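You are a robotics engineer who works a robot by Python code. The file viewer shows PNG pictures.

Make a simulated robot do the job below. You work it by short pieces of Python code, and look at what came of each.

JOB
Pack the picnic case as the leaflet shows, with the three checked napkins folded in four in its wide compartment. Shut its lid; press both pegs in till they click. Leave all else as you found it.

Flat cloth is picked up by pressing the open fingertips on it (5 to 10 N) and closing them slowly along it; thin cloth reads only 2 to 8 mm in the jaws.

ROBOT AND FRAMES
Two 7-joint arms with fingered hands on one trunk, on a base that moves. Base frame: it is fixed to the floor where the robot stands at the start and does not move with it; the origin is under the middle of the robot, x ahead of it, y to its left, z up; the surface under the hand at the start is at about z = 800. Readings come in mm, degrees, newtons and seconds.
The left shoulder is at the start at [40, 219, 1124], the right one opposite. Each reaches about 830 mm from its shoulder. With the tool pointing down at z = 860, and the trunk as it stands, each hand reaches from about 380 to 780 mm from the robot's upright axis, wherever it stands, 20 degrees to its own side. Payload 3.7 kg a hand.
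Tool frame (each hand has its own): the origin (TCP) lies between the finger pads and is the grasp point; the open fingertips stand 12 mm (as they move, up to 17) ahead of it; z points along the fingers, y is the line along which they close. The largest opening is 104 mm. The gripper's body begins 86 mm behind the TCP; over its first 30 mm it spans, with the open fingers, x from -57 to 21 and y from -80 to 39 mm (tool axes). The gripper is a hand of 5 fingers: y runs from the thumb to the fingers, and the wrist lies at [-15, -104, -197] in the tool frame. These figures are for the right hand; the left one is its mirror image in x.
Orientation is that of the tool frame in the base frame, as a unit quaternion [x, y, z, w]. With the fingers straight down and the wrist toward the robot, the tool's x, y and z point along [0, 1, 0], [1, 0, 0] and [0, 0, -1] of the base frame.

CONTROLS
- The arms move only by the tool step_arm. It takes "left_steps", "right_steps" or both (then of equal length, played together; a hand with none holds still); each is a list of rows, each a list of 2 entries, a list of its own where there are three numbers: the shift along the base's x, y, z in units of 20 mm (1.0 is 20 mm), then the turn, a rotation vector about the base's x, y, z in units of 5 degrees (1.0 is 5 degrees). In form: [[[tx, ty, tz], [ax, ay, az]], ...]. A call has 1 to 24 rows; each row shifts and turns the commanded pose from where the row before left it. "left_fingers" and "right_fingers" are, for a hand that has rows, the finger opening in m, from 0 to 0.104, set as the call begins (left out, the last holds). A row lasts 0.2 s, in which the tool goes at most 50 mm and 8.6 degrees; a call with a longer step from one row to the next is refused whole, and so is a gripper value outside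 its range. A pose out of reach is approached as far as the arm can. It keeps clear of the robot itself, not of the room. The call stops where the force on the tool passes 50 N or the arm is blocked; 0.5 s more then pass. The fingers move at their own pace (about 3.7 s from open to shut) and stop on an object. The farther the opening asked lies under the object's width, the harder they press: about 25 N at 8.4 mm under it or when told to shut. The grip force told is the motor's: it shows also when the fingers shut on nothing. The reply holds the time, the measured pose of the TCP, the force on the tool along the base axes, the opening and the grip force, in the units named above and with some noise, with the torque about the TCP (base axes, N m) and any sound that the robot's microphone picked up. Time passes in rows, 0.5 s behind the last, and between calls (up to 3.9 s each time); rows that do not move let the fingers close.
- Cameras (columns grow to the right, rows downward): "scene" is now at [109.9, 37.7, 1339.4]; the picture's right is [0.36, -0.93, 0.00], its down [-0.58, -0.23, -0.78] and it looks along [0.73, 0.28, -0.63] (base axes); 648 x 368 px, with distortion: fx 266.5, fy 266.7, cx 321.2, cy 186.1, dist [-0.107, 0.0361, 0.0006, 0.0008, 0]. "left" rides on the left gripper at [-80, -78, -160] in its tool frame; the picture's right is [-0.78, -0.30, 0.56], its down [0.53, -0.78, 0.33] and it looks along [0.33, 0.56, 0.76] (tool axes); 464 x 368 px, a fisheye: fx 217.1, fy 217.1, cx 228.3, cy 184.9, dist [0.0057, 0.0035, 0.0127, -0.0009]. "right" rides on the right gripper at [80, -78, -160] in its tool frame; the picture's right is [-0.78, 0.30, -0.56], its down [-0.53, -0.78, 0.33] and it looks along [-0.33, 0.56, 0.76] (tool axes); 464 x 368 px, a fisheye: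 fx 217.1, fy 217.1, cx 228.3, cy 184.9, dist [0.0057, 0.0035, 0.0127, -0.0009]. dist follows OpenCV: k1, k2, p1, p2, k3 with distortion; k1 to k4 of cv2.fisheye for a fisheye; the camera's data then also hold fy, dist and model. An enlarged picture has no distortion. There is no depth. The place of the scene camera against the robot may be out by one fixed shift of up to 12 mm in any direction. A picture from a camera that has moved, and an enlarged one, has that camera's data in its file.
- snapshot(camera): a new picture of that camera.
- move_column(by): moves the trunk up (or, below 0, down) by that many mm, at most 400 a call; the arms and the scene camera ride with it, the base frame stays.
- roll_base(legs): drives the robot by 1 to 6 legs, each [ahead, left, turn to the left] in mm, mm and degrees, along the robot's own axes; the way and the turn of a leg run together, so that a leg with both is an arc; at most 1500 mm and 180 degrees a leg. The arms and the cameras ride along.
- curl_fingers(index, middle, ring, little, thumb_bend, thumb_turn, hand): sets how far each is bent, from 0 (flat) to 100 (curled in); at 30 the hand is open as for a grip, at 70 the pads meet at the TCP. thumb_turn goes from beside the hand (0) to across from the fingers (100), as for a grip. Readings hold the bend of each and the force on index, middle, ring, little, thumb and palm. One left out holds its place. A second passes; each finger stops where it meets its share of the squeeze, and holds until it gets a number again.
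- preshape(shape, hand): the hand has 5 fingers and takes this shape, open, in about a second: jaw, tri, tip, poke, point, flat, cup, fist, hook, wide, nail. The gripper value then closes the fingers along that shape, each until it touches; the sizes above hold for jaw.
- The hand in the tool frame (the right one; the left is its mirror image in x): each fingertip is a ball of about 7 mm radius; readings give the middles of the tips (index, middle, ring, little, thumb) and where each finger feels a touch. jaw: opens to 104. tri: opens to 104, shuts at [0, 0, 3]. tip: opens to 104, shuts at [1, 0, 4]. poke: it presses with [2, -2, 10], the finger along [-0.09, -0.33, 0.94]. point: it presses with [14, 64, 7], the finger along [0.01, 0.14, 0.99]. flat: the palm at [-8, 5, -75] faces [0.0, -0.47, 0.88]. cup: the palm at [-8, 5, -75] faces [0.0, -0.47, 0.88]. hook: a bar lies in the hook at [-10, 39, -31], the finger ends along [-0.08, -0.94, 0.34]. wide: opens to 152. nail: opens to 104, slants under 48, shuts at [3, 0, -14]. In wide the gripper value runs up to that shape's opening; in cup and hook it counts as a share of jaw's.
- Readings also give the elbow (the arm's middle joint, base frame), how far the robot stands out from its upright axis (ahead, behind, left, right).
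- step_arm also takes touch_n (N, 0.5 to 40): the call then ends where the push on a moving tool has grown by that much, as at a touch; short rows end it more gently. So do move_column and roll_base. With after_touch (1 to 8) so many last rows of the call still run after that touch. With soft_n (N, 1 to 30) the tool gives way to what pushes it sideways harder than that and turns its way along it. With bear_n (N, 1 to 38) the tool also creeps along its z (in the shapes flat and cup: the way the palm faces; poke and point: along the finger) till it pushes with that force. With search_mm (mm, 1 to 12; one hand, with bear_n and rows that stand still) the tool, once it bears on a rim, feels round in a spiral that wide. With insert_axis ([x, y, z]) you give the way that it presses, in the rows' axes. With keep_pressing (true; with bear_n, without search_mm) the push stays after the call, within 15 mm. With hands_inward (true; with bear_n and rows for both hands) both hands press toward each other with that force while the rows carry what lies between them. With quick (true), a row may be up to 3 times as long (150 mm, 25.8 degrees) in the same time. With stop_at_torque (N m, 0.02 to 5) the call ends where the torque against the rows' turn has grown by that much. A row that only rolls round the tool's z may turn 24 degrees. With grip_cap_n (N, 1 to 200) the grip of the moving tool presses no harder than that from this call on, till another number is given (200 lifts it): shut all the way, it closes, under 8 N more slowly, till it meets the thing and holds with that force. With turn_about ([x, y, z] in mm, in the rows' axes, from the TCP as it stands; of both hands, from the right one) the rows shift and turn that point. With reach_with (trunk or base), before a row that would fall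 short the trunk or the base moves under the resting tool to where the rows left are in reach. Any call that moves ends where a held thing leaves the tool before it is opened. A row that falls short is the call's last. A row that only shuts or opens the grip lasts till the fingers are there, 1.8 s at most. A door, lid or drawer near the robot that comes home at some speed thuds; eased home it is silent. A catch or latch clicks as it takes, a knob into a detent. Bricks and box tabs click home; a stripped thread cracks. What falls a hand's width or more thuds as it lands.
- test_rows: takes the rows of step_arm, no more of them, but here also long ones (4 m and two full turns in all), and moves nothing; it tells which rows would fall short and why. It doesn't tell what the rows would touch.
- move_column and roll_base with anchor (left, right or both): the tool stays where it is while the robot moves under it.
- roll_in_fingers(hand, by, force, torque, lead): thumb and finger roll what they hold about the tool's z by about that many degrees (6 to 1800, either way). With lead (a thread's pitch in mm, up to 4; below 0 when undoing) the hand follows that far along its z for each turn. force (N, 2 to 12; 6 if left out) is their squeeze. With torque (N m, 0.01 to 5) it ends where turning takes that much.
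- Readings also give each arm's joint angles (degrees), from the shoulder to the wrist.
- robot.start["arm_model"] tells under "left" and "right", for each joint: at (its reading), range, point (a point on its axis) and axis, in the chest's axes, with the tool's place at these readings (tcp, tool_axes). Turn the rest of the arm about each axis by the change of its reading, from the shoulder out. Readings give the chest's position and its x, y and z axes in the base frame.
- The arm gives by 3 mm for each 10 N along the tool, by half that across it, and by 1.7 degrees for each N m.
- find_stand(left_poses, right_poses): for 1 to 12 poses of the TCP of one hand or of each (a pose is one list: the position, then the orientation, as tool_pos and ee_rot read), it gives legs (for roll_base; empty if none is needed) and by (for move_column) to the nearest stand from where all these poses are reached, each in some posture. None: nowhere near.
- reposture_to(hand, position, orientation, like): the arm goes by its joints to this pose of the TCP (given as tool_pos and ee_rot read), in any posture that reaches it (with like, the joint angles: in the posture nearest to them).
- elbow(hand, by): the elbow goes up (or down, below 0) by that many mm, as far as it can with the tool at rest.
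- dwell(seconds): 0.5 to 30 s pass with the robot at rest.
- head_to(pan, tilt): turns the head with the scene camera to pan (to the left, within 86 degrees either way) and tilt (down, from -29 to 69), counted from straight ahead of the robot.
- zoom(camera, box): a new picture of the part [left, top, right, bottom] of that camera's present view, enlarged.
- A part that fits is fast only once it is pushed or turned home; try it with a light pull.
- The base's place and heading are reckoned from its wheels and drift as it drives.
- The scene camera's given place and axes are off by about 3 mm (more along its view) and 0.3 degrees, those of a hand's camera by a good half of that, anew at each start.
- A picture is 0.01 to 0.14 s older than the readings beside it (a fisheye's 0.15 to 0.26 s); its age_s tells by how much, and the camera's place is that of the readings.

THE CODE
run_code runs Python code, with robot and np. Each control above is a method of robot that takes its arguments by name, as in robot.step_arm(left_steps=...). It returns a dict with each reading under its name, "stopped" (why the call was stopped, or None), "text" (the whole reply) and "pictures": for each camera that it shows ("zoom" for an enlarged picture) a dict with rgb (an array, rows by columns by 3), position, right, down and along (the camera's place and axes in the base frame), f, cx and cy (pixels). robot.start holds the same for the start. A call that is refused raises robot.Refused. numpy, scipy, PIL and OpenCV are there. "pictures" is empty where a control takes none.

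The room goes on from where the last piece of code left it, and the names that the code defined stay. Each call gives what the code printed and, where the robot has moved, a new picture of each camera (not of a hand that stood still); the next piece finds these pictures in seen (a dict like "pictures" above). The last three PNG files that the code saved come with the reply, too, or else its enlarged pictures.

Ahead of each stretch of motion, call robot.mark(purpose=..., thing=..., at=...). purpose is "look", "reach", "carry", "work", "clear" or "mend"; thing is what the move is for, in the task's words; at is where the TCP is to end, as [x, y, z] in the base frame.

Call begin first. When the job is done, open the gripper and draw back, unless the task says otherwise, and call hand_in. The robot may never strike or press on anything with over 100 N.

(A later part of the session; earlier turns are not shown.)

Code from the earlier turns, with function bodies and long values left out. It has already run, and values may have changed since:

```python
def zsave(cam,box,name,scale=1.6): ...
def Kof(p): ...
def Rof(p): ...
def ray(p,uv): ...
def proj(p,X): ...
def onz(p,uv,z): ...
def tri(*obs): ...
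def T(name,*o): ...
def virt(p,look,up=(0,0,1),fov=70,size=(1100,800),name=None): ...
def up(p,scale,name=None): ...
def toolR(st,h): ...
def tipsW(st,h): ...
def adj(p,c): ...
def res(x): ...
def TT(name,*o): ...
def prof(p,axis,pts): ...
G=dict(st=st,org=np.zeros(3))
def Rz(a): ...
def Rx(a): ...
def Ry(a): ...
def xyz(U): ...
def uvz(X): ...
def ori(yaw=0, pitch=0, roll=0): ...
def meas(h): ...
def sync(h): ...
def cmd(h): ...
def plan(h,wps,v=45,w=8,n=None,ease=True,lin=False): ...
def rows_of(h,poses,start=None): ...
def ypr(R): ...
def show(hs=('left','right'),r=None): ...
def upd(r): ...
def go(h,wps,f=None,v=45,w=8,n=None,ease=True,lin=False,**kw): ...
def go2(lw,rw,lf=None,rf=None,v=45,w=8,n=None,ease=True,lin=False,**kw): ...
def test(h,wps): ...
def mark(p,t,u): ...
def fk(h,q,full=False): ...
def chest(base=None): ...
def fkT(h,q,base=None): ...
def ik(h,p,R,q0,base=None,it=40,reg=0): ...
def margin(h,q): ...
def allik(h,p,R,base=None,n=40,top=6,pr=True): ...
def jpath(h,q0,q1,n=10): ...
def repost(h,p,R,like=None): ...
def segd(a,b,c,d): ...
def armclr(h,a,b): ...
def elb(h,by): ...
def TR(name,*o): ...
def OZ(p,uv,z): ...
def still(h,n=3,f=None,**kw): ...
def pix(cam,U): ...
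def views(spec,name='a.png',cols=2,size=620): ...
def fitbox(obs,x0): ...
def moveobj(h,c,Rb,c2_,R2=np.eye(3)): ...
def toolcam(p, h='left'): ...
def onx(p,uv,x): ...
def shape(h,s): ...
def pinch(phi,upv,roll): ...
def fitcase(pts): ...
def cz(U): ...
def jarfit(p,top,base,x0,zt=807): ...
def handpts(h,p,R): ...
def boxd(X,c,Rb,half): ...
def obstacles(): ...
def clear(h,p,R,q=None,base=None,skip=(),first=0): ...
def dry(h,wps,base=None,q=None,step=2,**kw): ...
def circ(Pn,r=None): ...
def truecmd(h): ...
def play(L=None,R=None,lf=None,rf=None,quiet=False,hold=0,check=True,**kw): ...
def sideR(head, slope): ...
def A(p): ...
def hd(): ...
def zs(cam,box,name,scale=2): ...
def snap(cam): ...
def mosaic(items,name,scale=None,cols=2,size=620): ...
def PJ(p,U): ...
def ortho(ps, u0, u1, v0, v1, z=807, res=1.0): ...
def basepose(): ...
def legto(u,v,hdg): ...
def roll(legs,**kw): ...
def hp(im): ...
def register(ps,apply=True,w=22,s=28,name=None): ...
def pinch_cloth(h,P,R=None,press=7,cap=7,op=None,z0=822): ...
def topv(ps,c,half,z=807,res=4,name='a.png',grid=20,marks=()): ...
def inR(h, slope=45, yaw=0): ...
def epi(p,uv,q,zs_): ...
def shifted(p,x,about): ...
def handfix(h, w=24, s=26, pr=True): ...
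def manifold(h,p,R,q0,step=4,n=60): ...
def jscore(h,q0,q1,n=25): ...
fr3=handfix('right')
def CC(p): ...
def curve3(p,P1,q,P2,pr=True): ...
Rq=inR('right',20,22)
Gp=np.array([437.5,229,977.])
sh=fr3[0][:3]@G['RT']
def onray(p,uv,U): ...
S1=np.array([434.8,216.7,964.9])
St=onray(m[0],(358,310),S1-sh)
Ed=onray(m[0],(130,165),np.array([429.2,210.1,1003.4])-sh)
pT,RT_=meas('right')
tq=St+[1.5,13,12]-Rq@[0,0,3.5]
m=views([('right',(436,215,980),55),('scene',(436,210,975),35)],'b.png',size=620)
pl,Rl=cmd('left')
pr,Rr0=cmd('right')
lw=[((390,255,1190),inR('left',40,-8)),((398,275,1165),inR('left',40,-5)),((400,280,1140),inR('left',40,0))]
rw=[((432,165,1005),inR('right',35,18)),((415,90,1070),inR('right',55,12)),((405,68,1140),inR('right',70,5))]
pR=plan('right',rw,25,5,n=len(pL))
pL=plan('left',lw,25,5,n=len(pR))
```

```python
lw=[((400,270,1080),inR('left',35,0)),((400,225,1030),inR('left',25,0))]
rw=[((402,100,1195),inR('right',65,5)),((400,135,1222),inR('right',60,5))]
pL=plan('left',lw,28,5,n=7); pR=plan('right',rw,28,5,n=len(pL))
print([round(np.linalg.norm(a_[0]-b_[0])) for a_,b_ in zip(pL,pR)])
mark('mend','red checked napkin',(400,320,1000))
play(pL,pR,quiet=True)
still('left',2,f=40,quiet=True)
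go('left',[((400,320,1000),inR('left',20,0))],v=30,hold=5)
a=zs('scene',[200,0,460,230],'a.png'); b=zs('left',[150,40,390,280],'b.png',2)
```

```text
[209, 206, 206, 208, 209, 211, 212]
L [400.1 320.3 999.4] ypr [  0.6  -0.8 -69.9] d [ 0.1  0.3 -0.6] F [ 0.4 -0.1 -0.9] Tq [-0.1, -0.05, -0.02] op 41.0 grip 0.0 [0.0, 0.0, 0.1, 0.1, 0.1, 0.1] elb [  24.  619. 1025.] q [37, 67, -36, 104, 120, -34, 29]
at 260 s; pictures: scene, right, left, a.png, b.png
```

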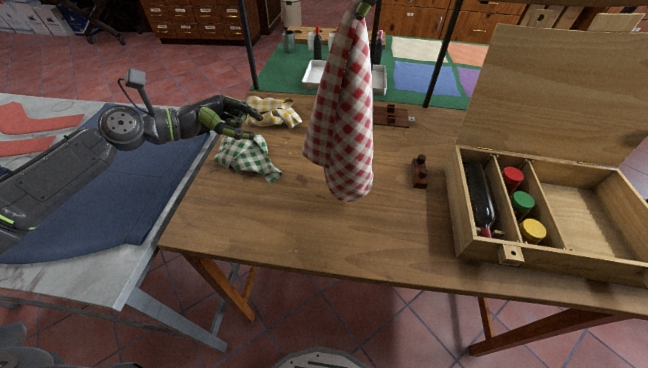

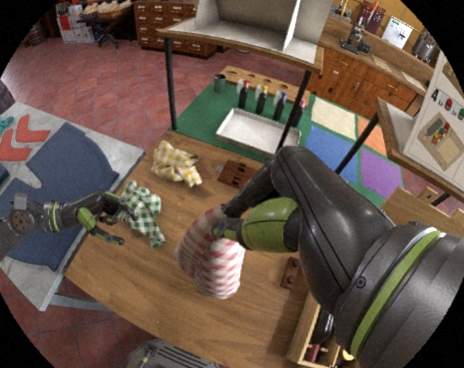

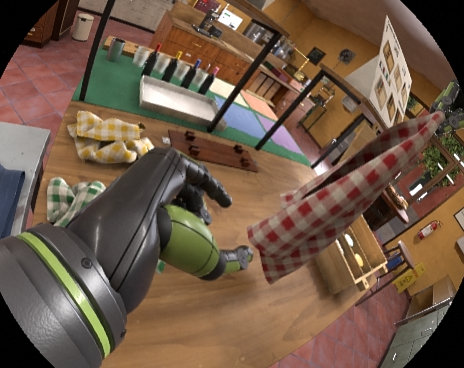

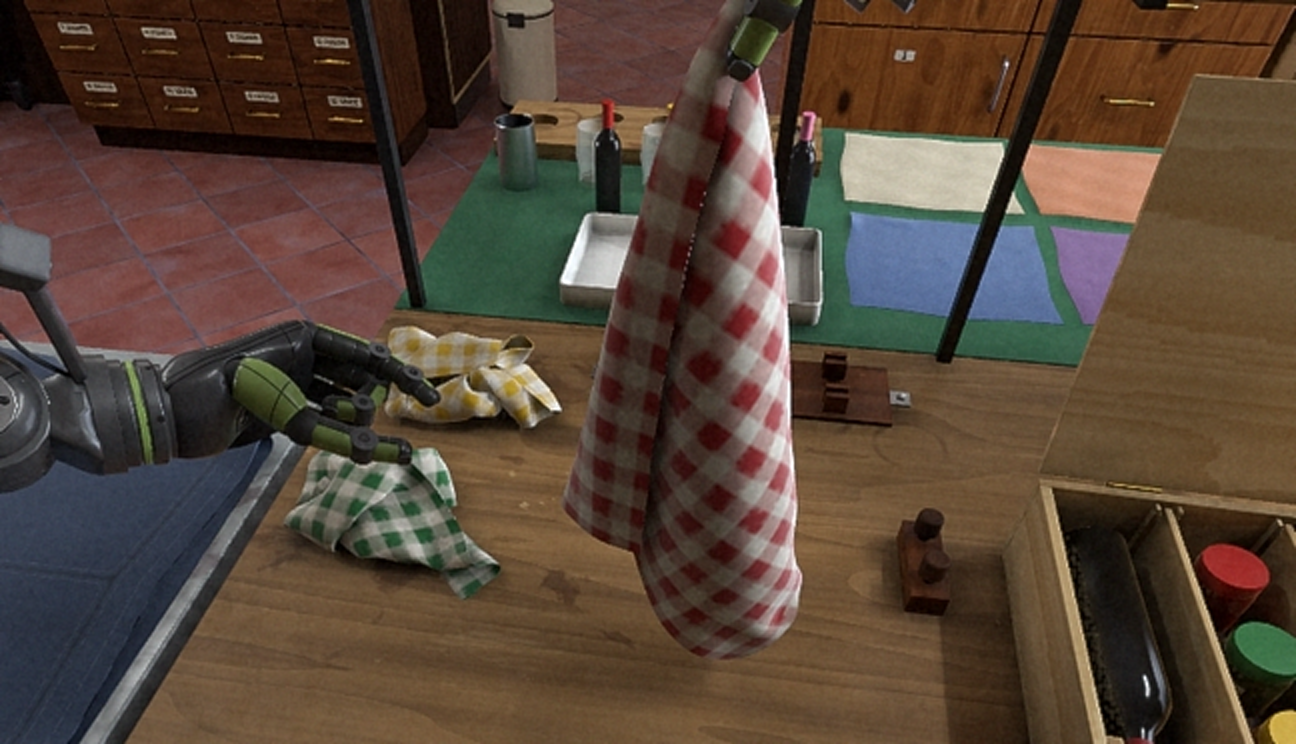

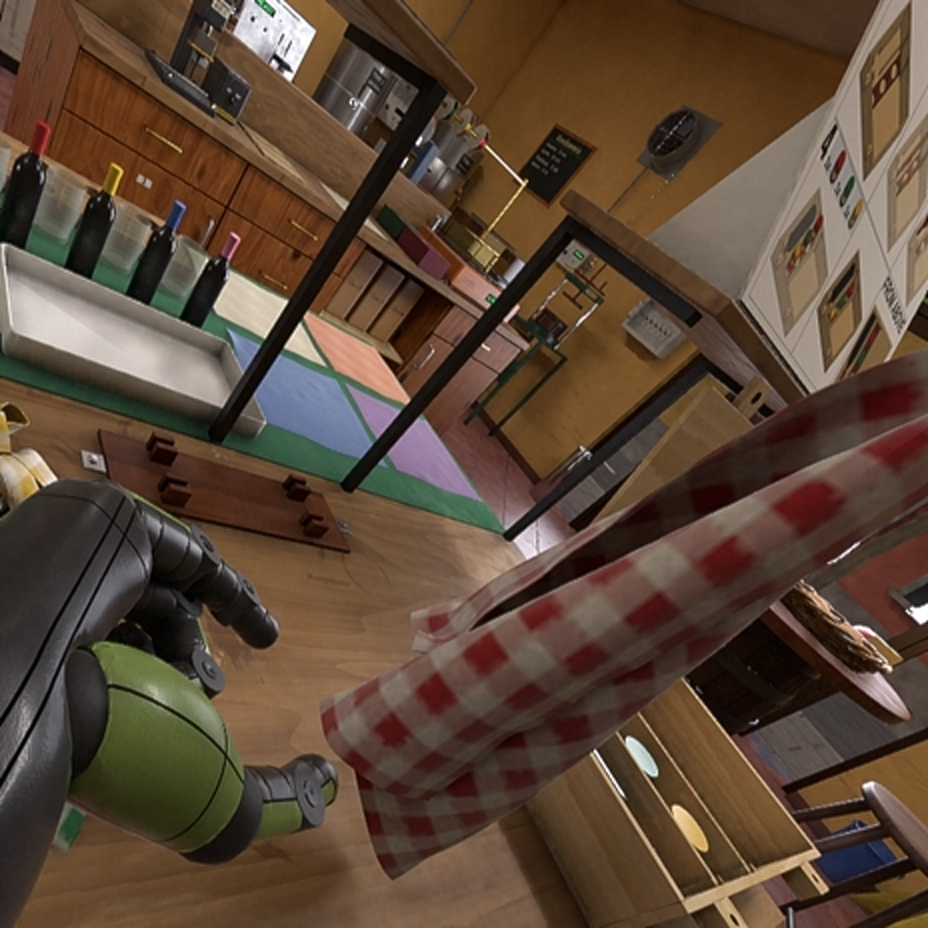

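```python
fl=handfix('left'); fr=handfix('right')
m=views([('scene',(380,160,930),42),('left',(380,160,930),50),('left',(440,150,950),28),('right',(390,150,930),45)],size=700)
```

```text
left marks 5 shift [-1.8  1.   4.3] turn [ 0.  -0.1 -0.2] res [0.6 0.5 8.  0.4 0.3]
right marks 8 shift [ -1.4   0.4 -10.6] turn [-0.2  0.2 -0.6] res [ 0.6 26.2  0.4  0.5  2.1  0.5  0.3  0.5]
at 261 s; pictures: a.png
```

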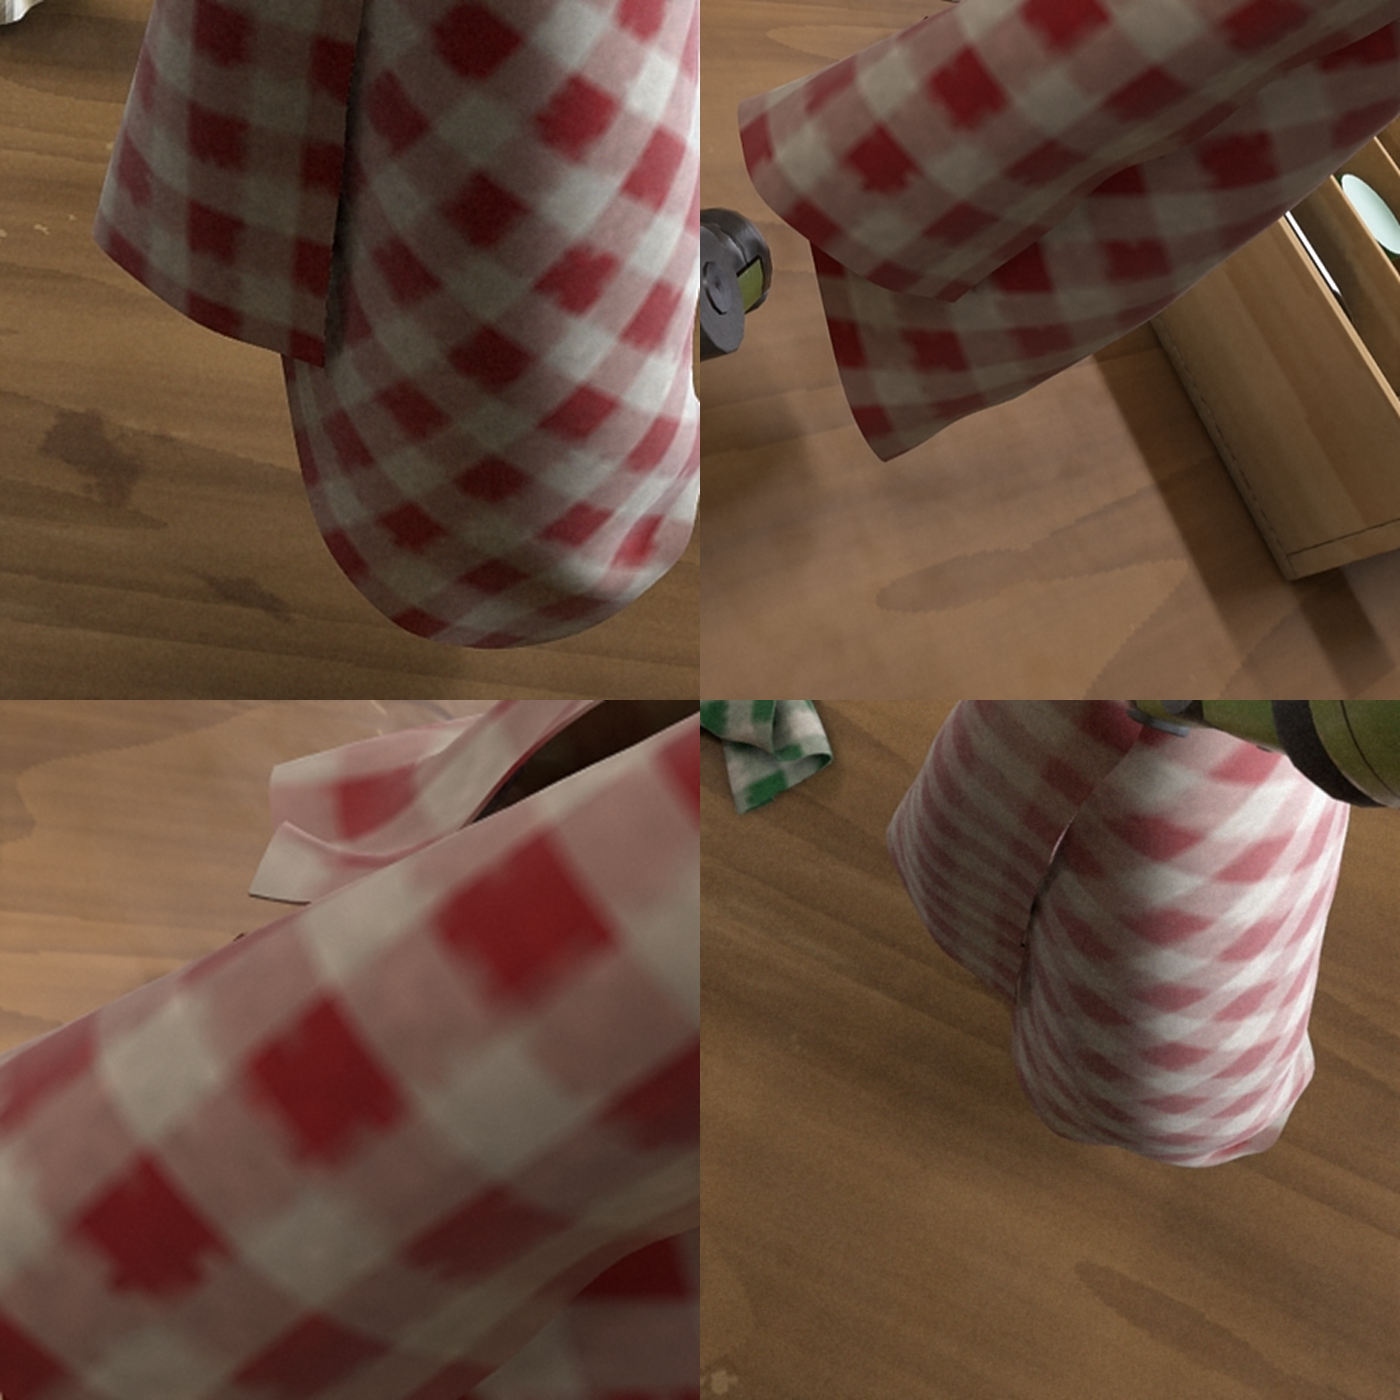

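```python
l1=shifted(m[1],*fl)
TR('C',(m[0],(325,367)),(l1,(958,302)))
for z in (930,950,970): print(OZ(shifted(m[2],*fl),(248,895),z))
pr,Rr0=cmd('right')
go('right',[(pr+[0,0,8],inR('right',60,55))],w=5,hold=5)
m=views([('scene',(400,170,950),42),('left',(400,170,950),55)],size=700)
```

```text
C [379.3 166.8 925.7] [0. 0.]
[479.7 114.  930. ]
[464.2 146.4 950. ]
[448.7 178.8 970. ]
R [ 400.6  135.3 1230.1] ypr [54.7 -0.2 29.9] d [0.6 0.3 0.1] F [-0.2  0.2 -0.5] Tq [0.02, -0.02, -0.03] op 0.0 grip 25.4 [0.0, 0.0, 0.0, 0.0, 0.1, 0.0] elb [ 235. -150. 1220.] q [106, 11, -57, 50, 111, -92, 7]
at 265 s; pictures: scene, right, a.png
```

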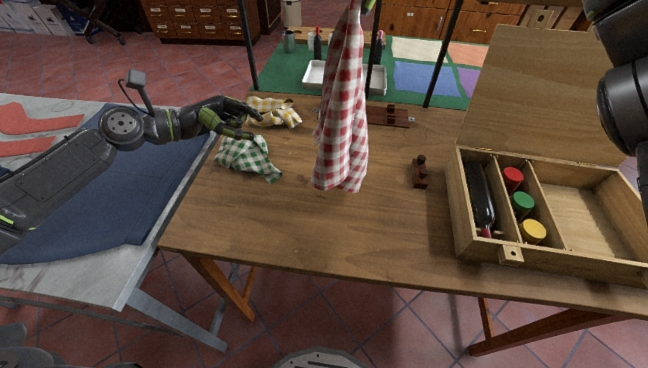

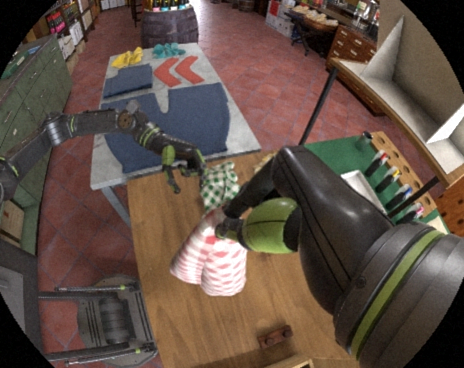

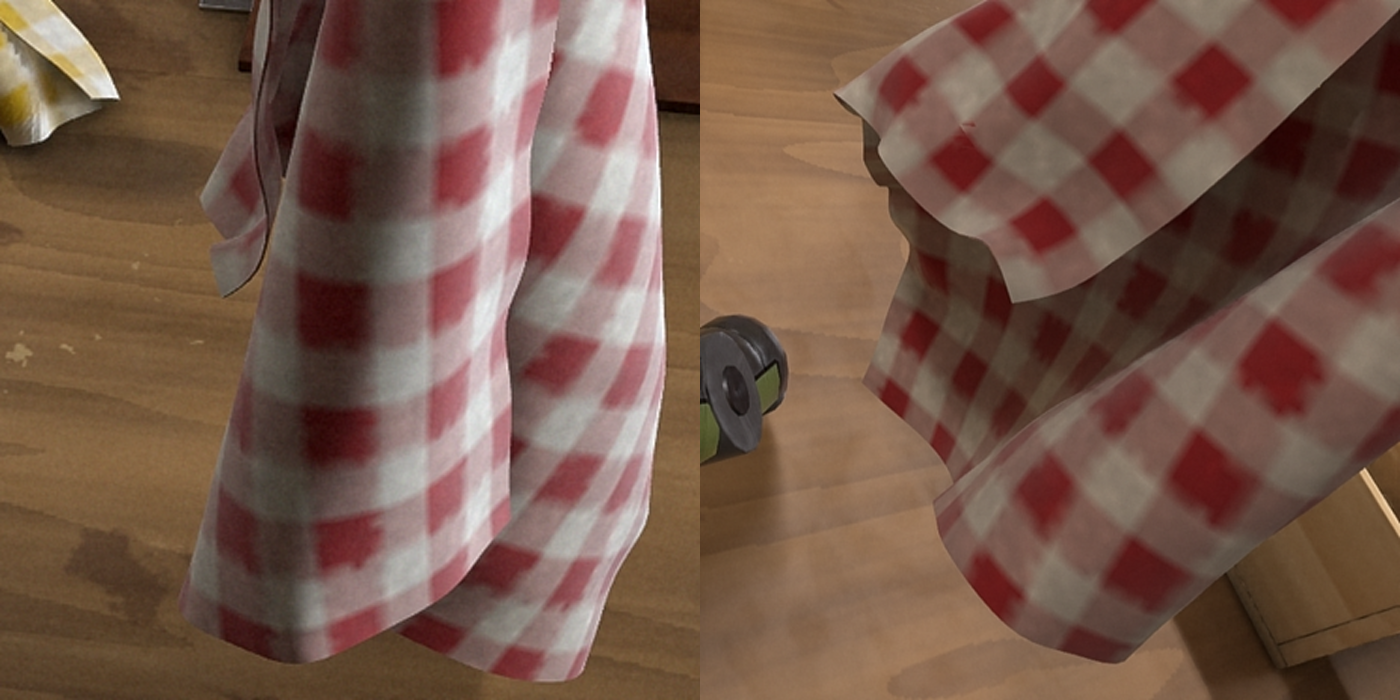

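```python
l1=shifted(m[1],*fl)
SA=TR('A',(m[0],(224,297)),(l1,(1013,303)))
TR('kink',(m[0],(211,247)),(l1,(982,240))); TR('k2',(m[0],(200,203)),(l1,(880,150)))
curve3(l1,[(1070,287),(1130,252),(1200,197),(1270,135),(1350,55)],m[0],[(224,297),(250,275),(265,245),(268,215),(258,170),(256,130),(265,80),(270,30),(268,0)]); print()
curve3(l1,[(937,510),(955,575),(1040,635)],m[0],[(215,440),(195,540),(179,603),(200,632),(250,655),(300,662),(360,645)]);
```

```text
A [387.4 199.2 976.6] [0.1 0.1]
kink [402.4 204.5 979.6] [0.7 0.7]
k2 [434.1 212.8 968. ] [2. 2.]
   (1070, 287) [385.5 191.7 988.4] 0.0 
   (1130, 252) [ 385.9  188.5 1005.2] 0.1 
   (1200, 197) [ 387.6  190.9 1028.1] 0.1 
   (1270, 135) [ 391.5  188.8 1048.1] 0.1 
   (1350, 55) [ 392.4  188.3 1064.7] 7.6 end

   (937, 510) [353.8 201.2 929.4] 0.0 
   (955, 575) [341.  173.  902.4] 0.0 
   (1040, 635) [321.  180.7 927.2] 0.0
at 265 s; pictures: none, as the robot has not moved
```

```python
shl=fl[0][:3]@G['RT']
Rq=sideR(-22,15); fd=np.array([np.cos(np.radians(16)),np.sin(np.radians(16)),0])
Gp=np.array([398,198,990.]); tq=Gp-Rq@[0,0,3.5]-shl
mark('reach','red checked napkin',tq)
go('left',[((365,290,995),sideR(-60,18)),(tq-fd*36+[-4,45,0],Rq),(tq-fd*34,Rq)],f=26,v=22,w=7,hold=3)
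m=views([('left',(385,195,990),55),('scene',(385,195,985),35),('right',(385,195,985),35)],size=620)
```

```text
L [364.2 189.  986. ] ypr [ 68.6  -0.9 -75. ] d [ 0.3  0.1 -0.6] F [-2.1  0.8 -0.2] Tq [0.0, -0.05, -0.14] op 24.1 grip 0.0 [0.0, 0.0, 0.0, 0.1, 0.0, 0.0] elb [ 66. 380. 839.] q [23, 12, -52, 132, -45, -97, 129]
at 269 s; pictures: scene, left, a.png
```

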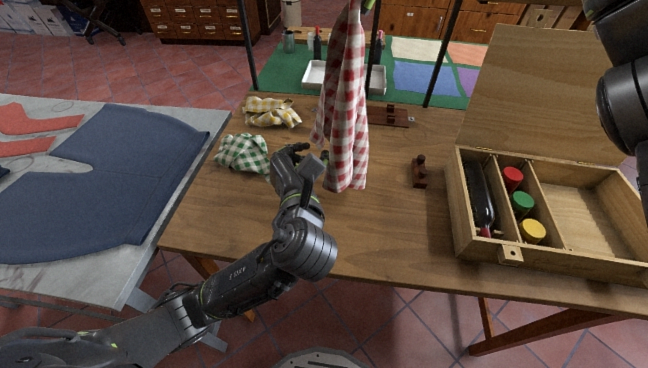

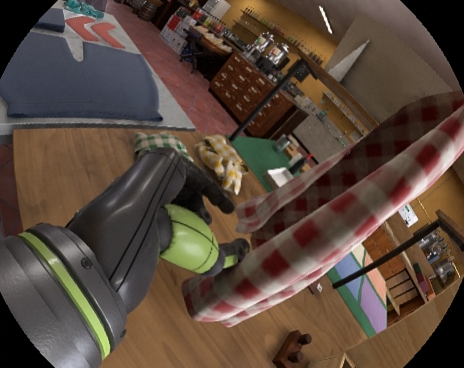

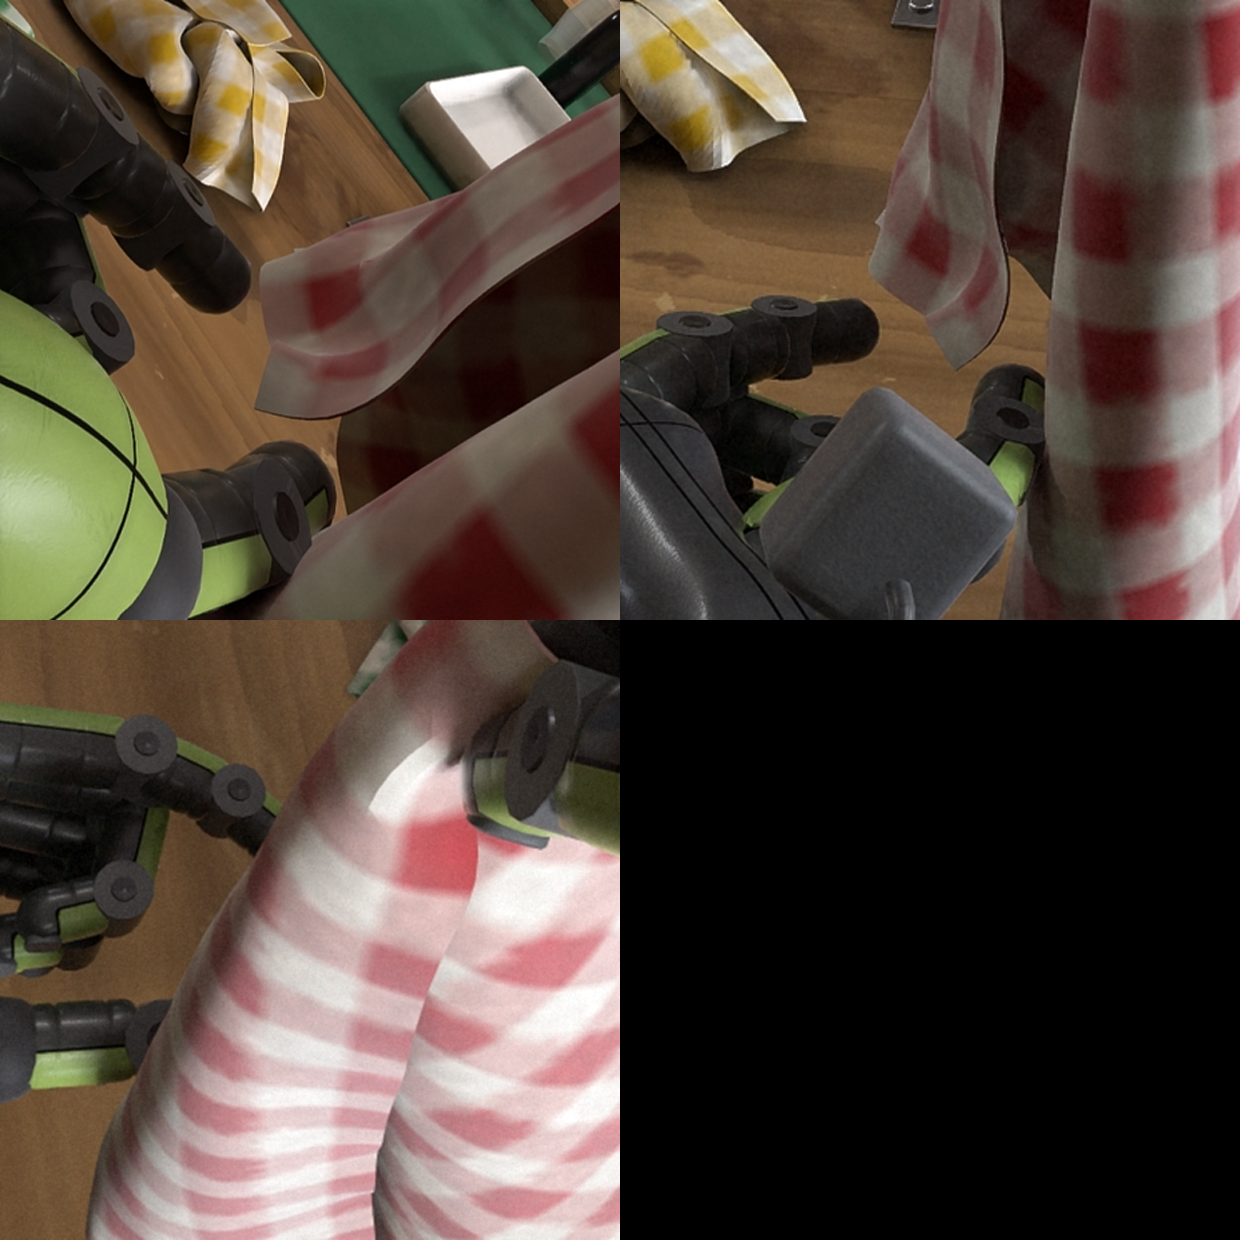

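```python
SA=TR('A',(m[0],(255,408)),(m[1],(955,371))); Ke=TR('kink',(m[0],(271,345)),(m[1],(929,318))); sq=TR('sq',(m[0],(335,298)),(m[1],(930,245))); sq1=TR('sq1',(m[0],(348,364)),(m[1],(975,290)))
pT,RT_=meas('left')
for nm,ua,ub in (('idx DIP',(193,196),(784,306)),('thumb IP',(286,512),(1010,416))):
    X=TR(nm,(m[0],ua),(m[1],ub)); print('   tool',RT_.T@(X-pT))
Ee=curve3(m[0],[(330,416),(400,380),(450,315),(520,265)],m[1],[(955,371),(985,347),(1005,310),(1008,260),(997,200),(998,130),(1003,70),(1000,0)])
print(uvz(tipsW(G['st'],'left'))[[0,4]])
```

```text
A [367.2 184.6 982.8] [2.6 2.6]
kink [404.2 196.4 965.3] [2.5 2.5]
sq [414.8 197.4 978. ] [2.8 2.8]
sq1 [382.4 182.4 993.2] [2.7 2.7]
idx DIP [394.6 228.2 975. ] [2. 2.]
   tool [ 7.  47.9 15.5]
thumb IP [ 320.7  167.5 1015.4] [2.1 2.1]
   tool [-20.  -36.5 -38.6]
   (330, 416) [ 346.6  175.2 1009.5] 2.4 
   (400, 380) [ 311.2  171.3 1043. ] 0.5 
   (450, 315) [ 362.2  175.5 1024.7] 0.0 
   (520, 265) [ 347.4  174.6 1044.8] 0.0 
[[375.7 207.1 985. ]
 [359.3 168.4 985.5]]
at 269 s; pictures: none, as the robot has not moved
```

```python
for z in (972,977,982): print(z,'scene',OZ(m[1],[(955,371),(929,318)],z).tolist(),'hand',OZ(m[0],[(255,408),(271,345)],z-4).tolist())
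print('edge',OZ(m[1],(990,340),989),OZ(m[1],(1008,260),1006),'hand',OZ(m[0],(345,413),985),OZ(m[0],(415,360),1002))
tips=uvz(tipsW(G['st'],'left'))[[0,4]]
print(PJ(m[1],tips+shl),PJ(m[1],tips),PJ(m[0],tips))
print('DIP r/s',TR('idx DIP',(shifted(m[2],*handfix('right')),(238,789)),(m[1],(784,306))),pT+RT_@[-10,31,-10])
```

```text
972 scene [[381.1579567188203, 188.95326314476785, 971.9999999999999], [397.63998522771925, 197.54266783422614, 971.9999999999999]] hand [[383.4762162904462, 183.9699869493641, 967.9999999999999], [399.12133540056766, 193.37537849630476, 967.9999999999999]]
977 scene [[375.7513613544641, 188.0482398614475, 976.9999999999999], [391.99809734240233, 196.51502477253064, 976.9999999999999]] hand [[377.17531943650783, 183.40724728573983, 972.9999999999999], [392.2490317128046, 192.4691256278981, 972.9999999999999]]
982 scene [[370.3447659901079, 187.14321657812718, 981.9999999999999], [386.3562094570855, 195.48738171083517, 981.9999999999999]] hand [[370.87442258256954, 182.84450762211546, 977.9999999999999], [385.3767280250416, 191.56287275949148, 977.9999999999999]]
edge [373.5 180.1 989. ] [ 379.7  177.3 1006. ] hand [382.8 173.5 985. ] [ 384.9  173.9 1002. ]
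[[ 860.7  324.3]
 [1029.2  393.2]] [[ 867.5  334.5]
 [1034.7  403.1]] [[218.5 267.9]
 [295.3 483.6]]
right marks 6 shift [-1.6  2.  -0. ] turn [0.5 0.2 2.1] res [13.8 15.  18.3  3.3  0.3  3.6]
idx DIP [ 364.3  224.7 1002.1] [2.9 2.9]
DIP r/s [ 364.3  224.7 1002.1] [369.5 220.4 998.1]
at 270 s; pictures: none, as the robot has not moved
```

```python
p,R=cmd('left')
go('left',[p+[8,-5,1],p+[24,-6,3]],v=9,hold=2)
m=views([('left',(388,183,988),50),('scene',(388,185,990),30)],size=620)
```

```text
L [388.3 183.2 988.9] ypr [ 68.6  -0.9 -75. ] d [ 0.3  0.3 -0.7] F [-2.2  0.7 -0.3] Tq [-0.01, -0.07, -0.13] op 24.1 grip 0.1 [0.1, 0.0, 0.0, 0.0, 0.0, 0.0] elb [ 78. 372. 843.] q [25, 10, -50, 128, -43, -95, 129]
at 271 s; pictures: scene, left, a.png
```

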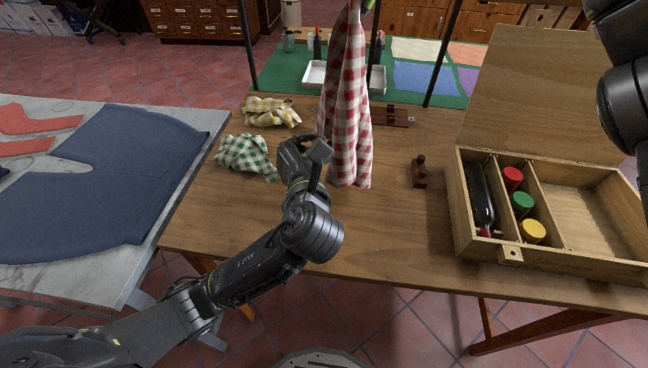

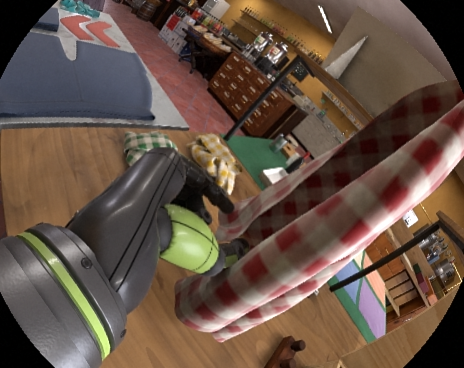

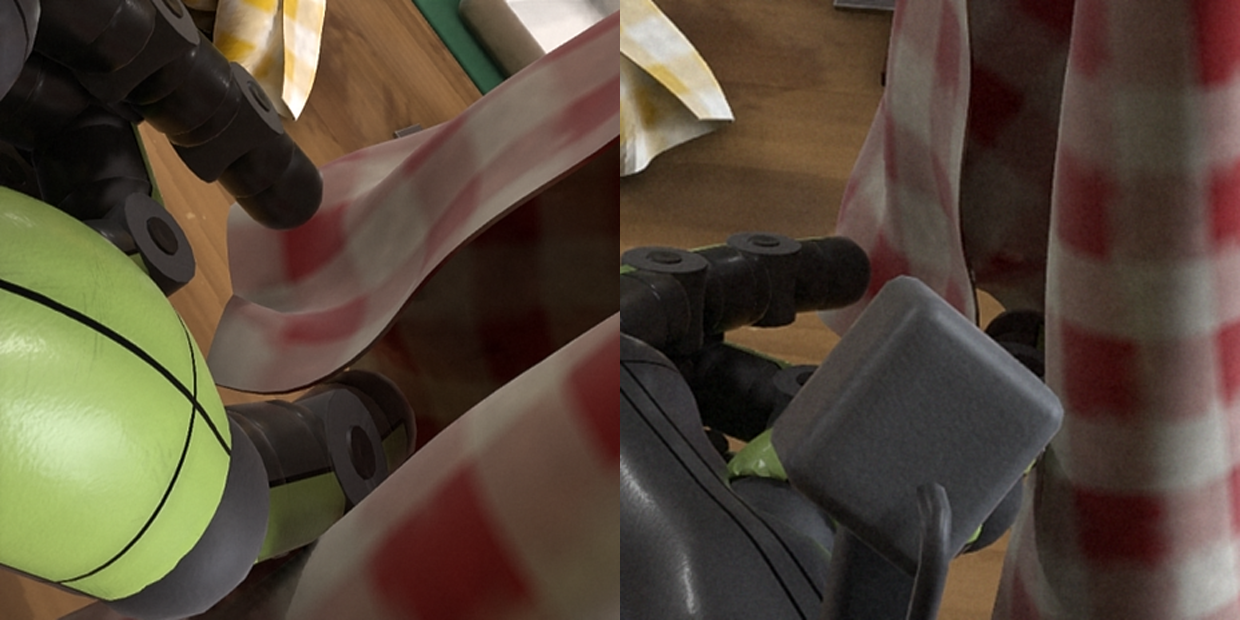

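```python
p,R=cmd('left')
go('left',[p+[2,-1,0]],f=0,n=2,hold=2,grip_cap_n=200); print(G['st']['left_fingertips'])
m=views([('left',(388,183,988),50),('scene',(388,185,990),30)],'b.png',size=620)
pl,Rl=cmd('left'); pr,Rr0=cmd('right'); print(np.linalg.norm(pl-pr))
mark('work','red checked napkin',(400,270,1150))
lw=[((392,225,1010),sideR(-45,25)),((398,262,1075),sideR(-70,42)),((400,270,1150),sideR(-88,60))]
rw=[((400,105,1225),inR('right',60,40)),((400,55,1200),inR('right',62,20)),((400,25,1150),inR('right',65,3))]
pL=plan('left',lw,25,6,n=14); pR=plan('right',rw,25,6,n=len(pL)); pL=plan('left',lw,25,6,n=len(pR))
dd=[round(np.linalg.norm(a_[0]-b_[0])) for a_,b_ in zip(pL,pR)]; print(dd)
assert max(dd)<256
play(pL,pR,hold=4)
a=zs('scene',[190,0,470,240],'a.png')
```

```text
L [390.6 182.  988.6] ypr [ 68.6  -0.9 -75. ] d [ 0.6  0.1 -1. ] F [-2.1  0.8  0. ] Tq [-0.01, -0.03, -0.15] op 0.0 grip 9.4 [0.0, 0.1, 0.0, 0.1, 0.0, 0.0] elb [ 79. 371. 844.] q [26, 10, -50, 127, -43, -95, 129]
[[-1.9, 5.4, 4.0], [9.4, -3.6, -47.3], [25.6, -7.3, -55.2], [36.4, -8.7, -61.4], [0.0, -10.2, 3.9]]
245.13096414239607
[246, 247, 247, 247, 247, 247, 246, 245, 244, 243, 241, 240, 241, 243, 245]
L [ 400.6  270.4 1148.9] ypr [  1.9  -0.2 -30.2] d [ 0.6  0.4 -1.1] F [ 0.  -0.2 -0.7] Tq [-0.05, -0.02, 0.03] op 0.0 grip 24.8 [0.1, 0.1, 0.1, 0.1, 0.1, 0.0] elb [ 185.  517. 1077.] q [76, 37, -28, 104, 70, -100, 60]
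R [ 400.6   24.6 1150.3] ypr [ 3.1 -0.1 25.1] d [ 0.6 -0.4  0.3] F [-0.4 -0.   0.2] Tq [-0.03, -0.05, 0.03] op 0.0 grip 25.0 [0.1, 0.1, 0.0, 0.0, 0.1, 0.0] elb [ 173. -307. 1190.] q [104, 43, -70, 102, 86, -78, 68]
at 277 s; pictures: scene, right, left, b.png, a.png
```

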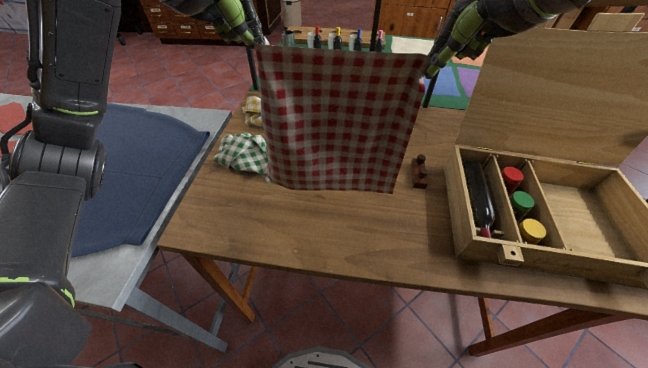

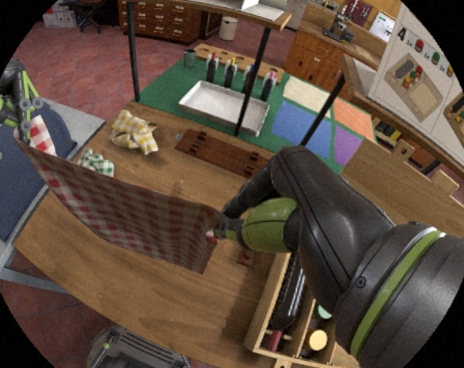

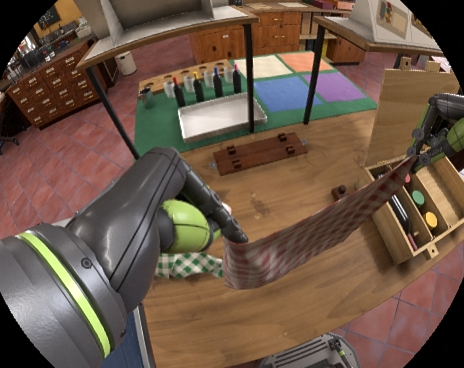

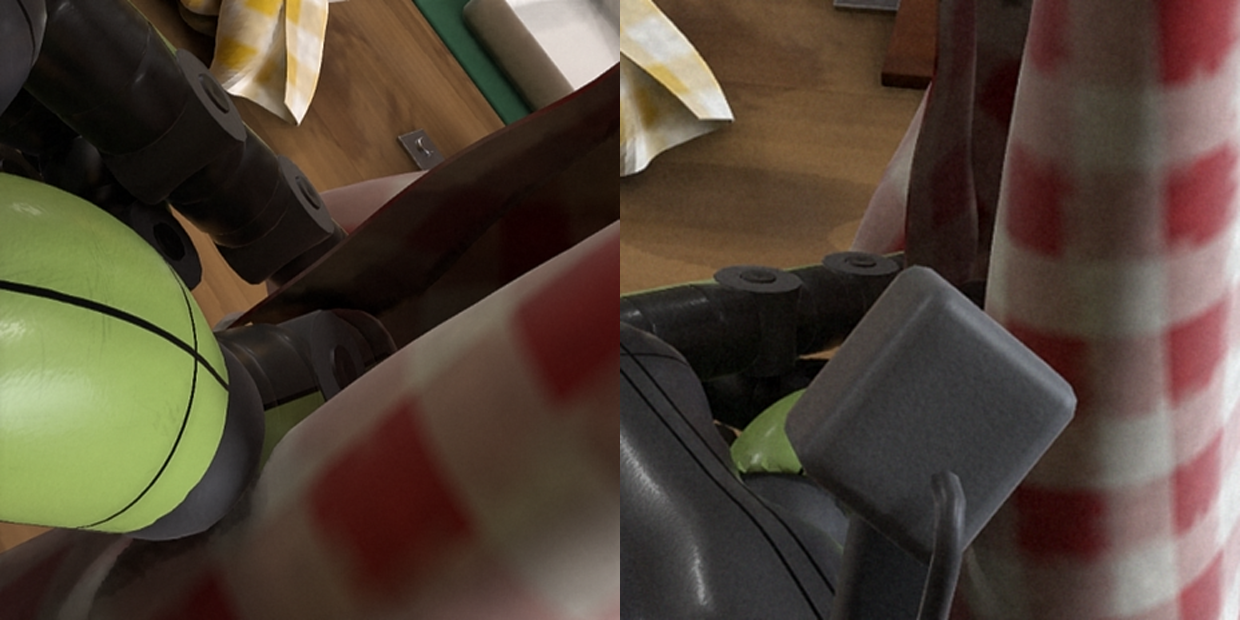

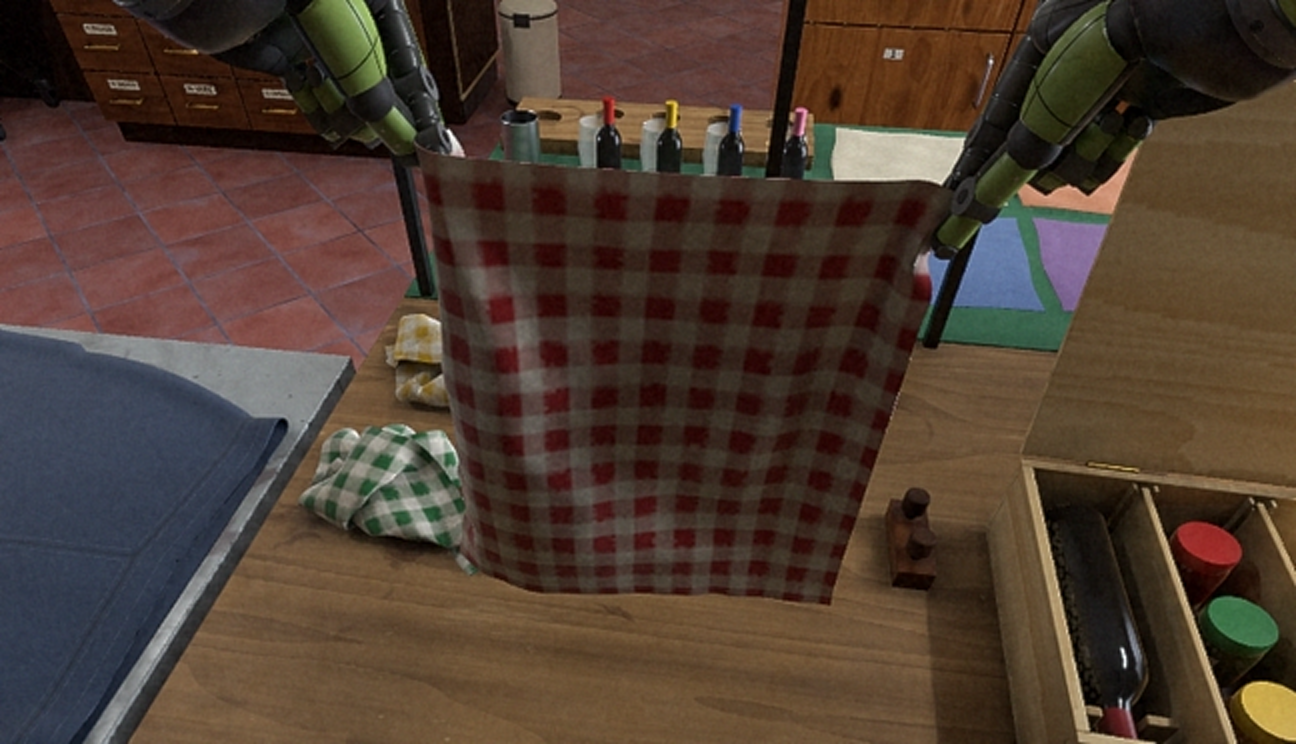

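```python
show()
p=zs('scene',[0,0,648,368],'a.png')
```

```text
L [ 400.6  270.4 1148.9] ypr [  1.9  -0.2 -30.2] d [ 0.6  0.4 -1.1] F [ 0.  -0.2 -0.7] Tq [-0.05, -0.02, 0.03] op 0.0 grip 24.8 [0.1, 0.1, 0.1, 0.1, 0.1, 0.0] elb [ 185.  517. 1077.] q [76, 37, -28, 104, 70, -100, 60]
R [ 400.6   24.6 1150.3] ypr [ 3.1 -0.1 25.1] d [ 0.6 -0.4  0.3] F [-0.4 -0.   0.2] Tq [-0.03, -0.05, 0.03] op 0.0 grip 25.0 [0.1, 0.1, 0.0, 0.0, 0.1, 0.0] elb [ 173. -307. 1190.] q [104, 43, -70, 102, 86, -78, 68]
at 280 s; pictures: a.png
```

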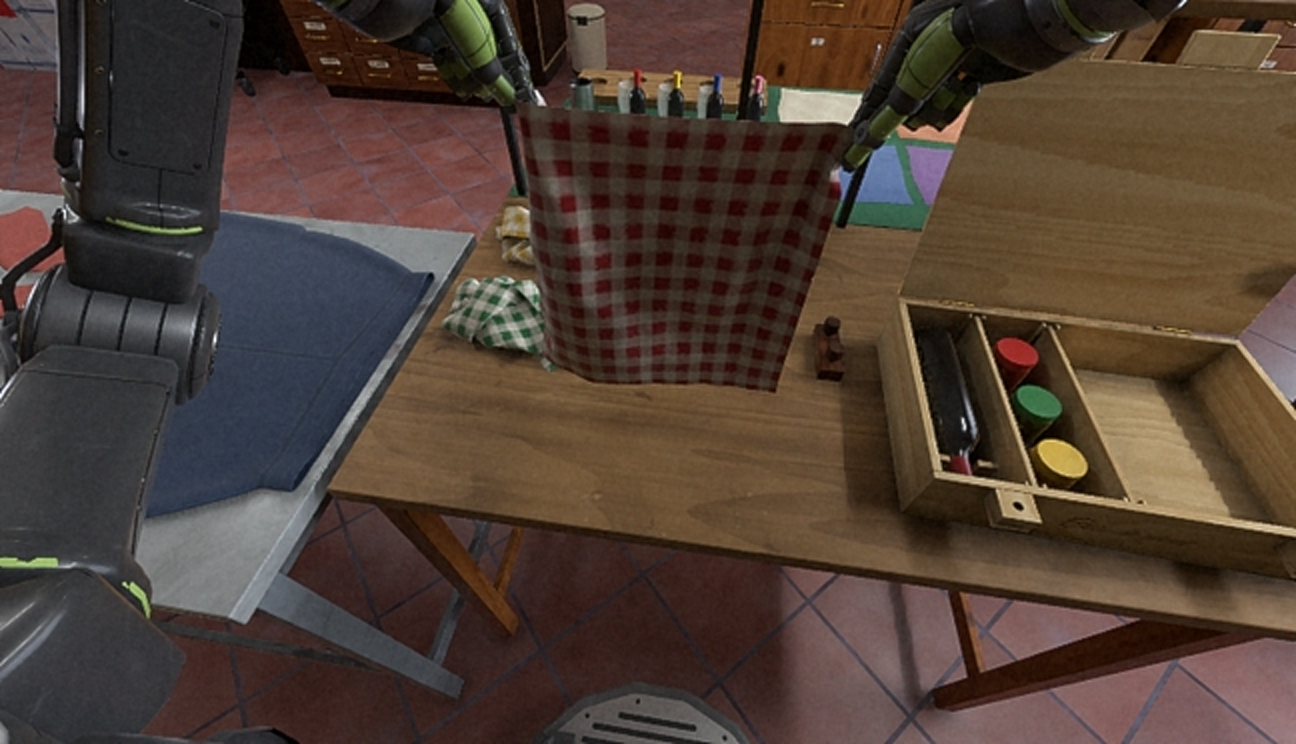

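```python
ps=views([('scene',(400,147,1010),100),('left',(400,270,1140),60),('right',(400,24,1140),60),('scene',(400,270,1140),40),('scene',(400,24,1140),40),('left',(400,150,950),150)],'a.png',cols=3,size=520)
```

```text
at 280 s; pictures: a.png
```

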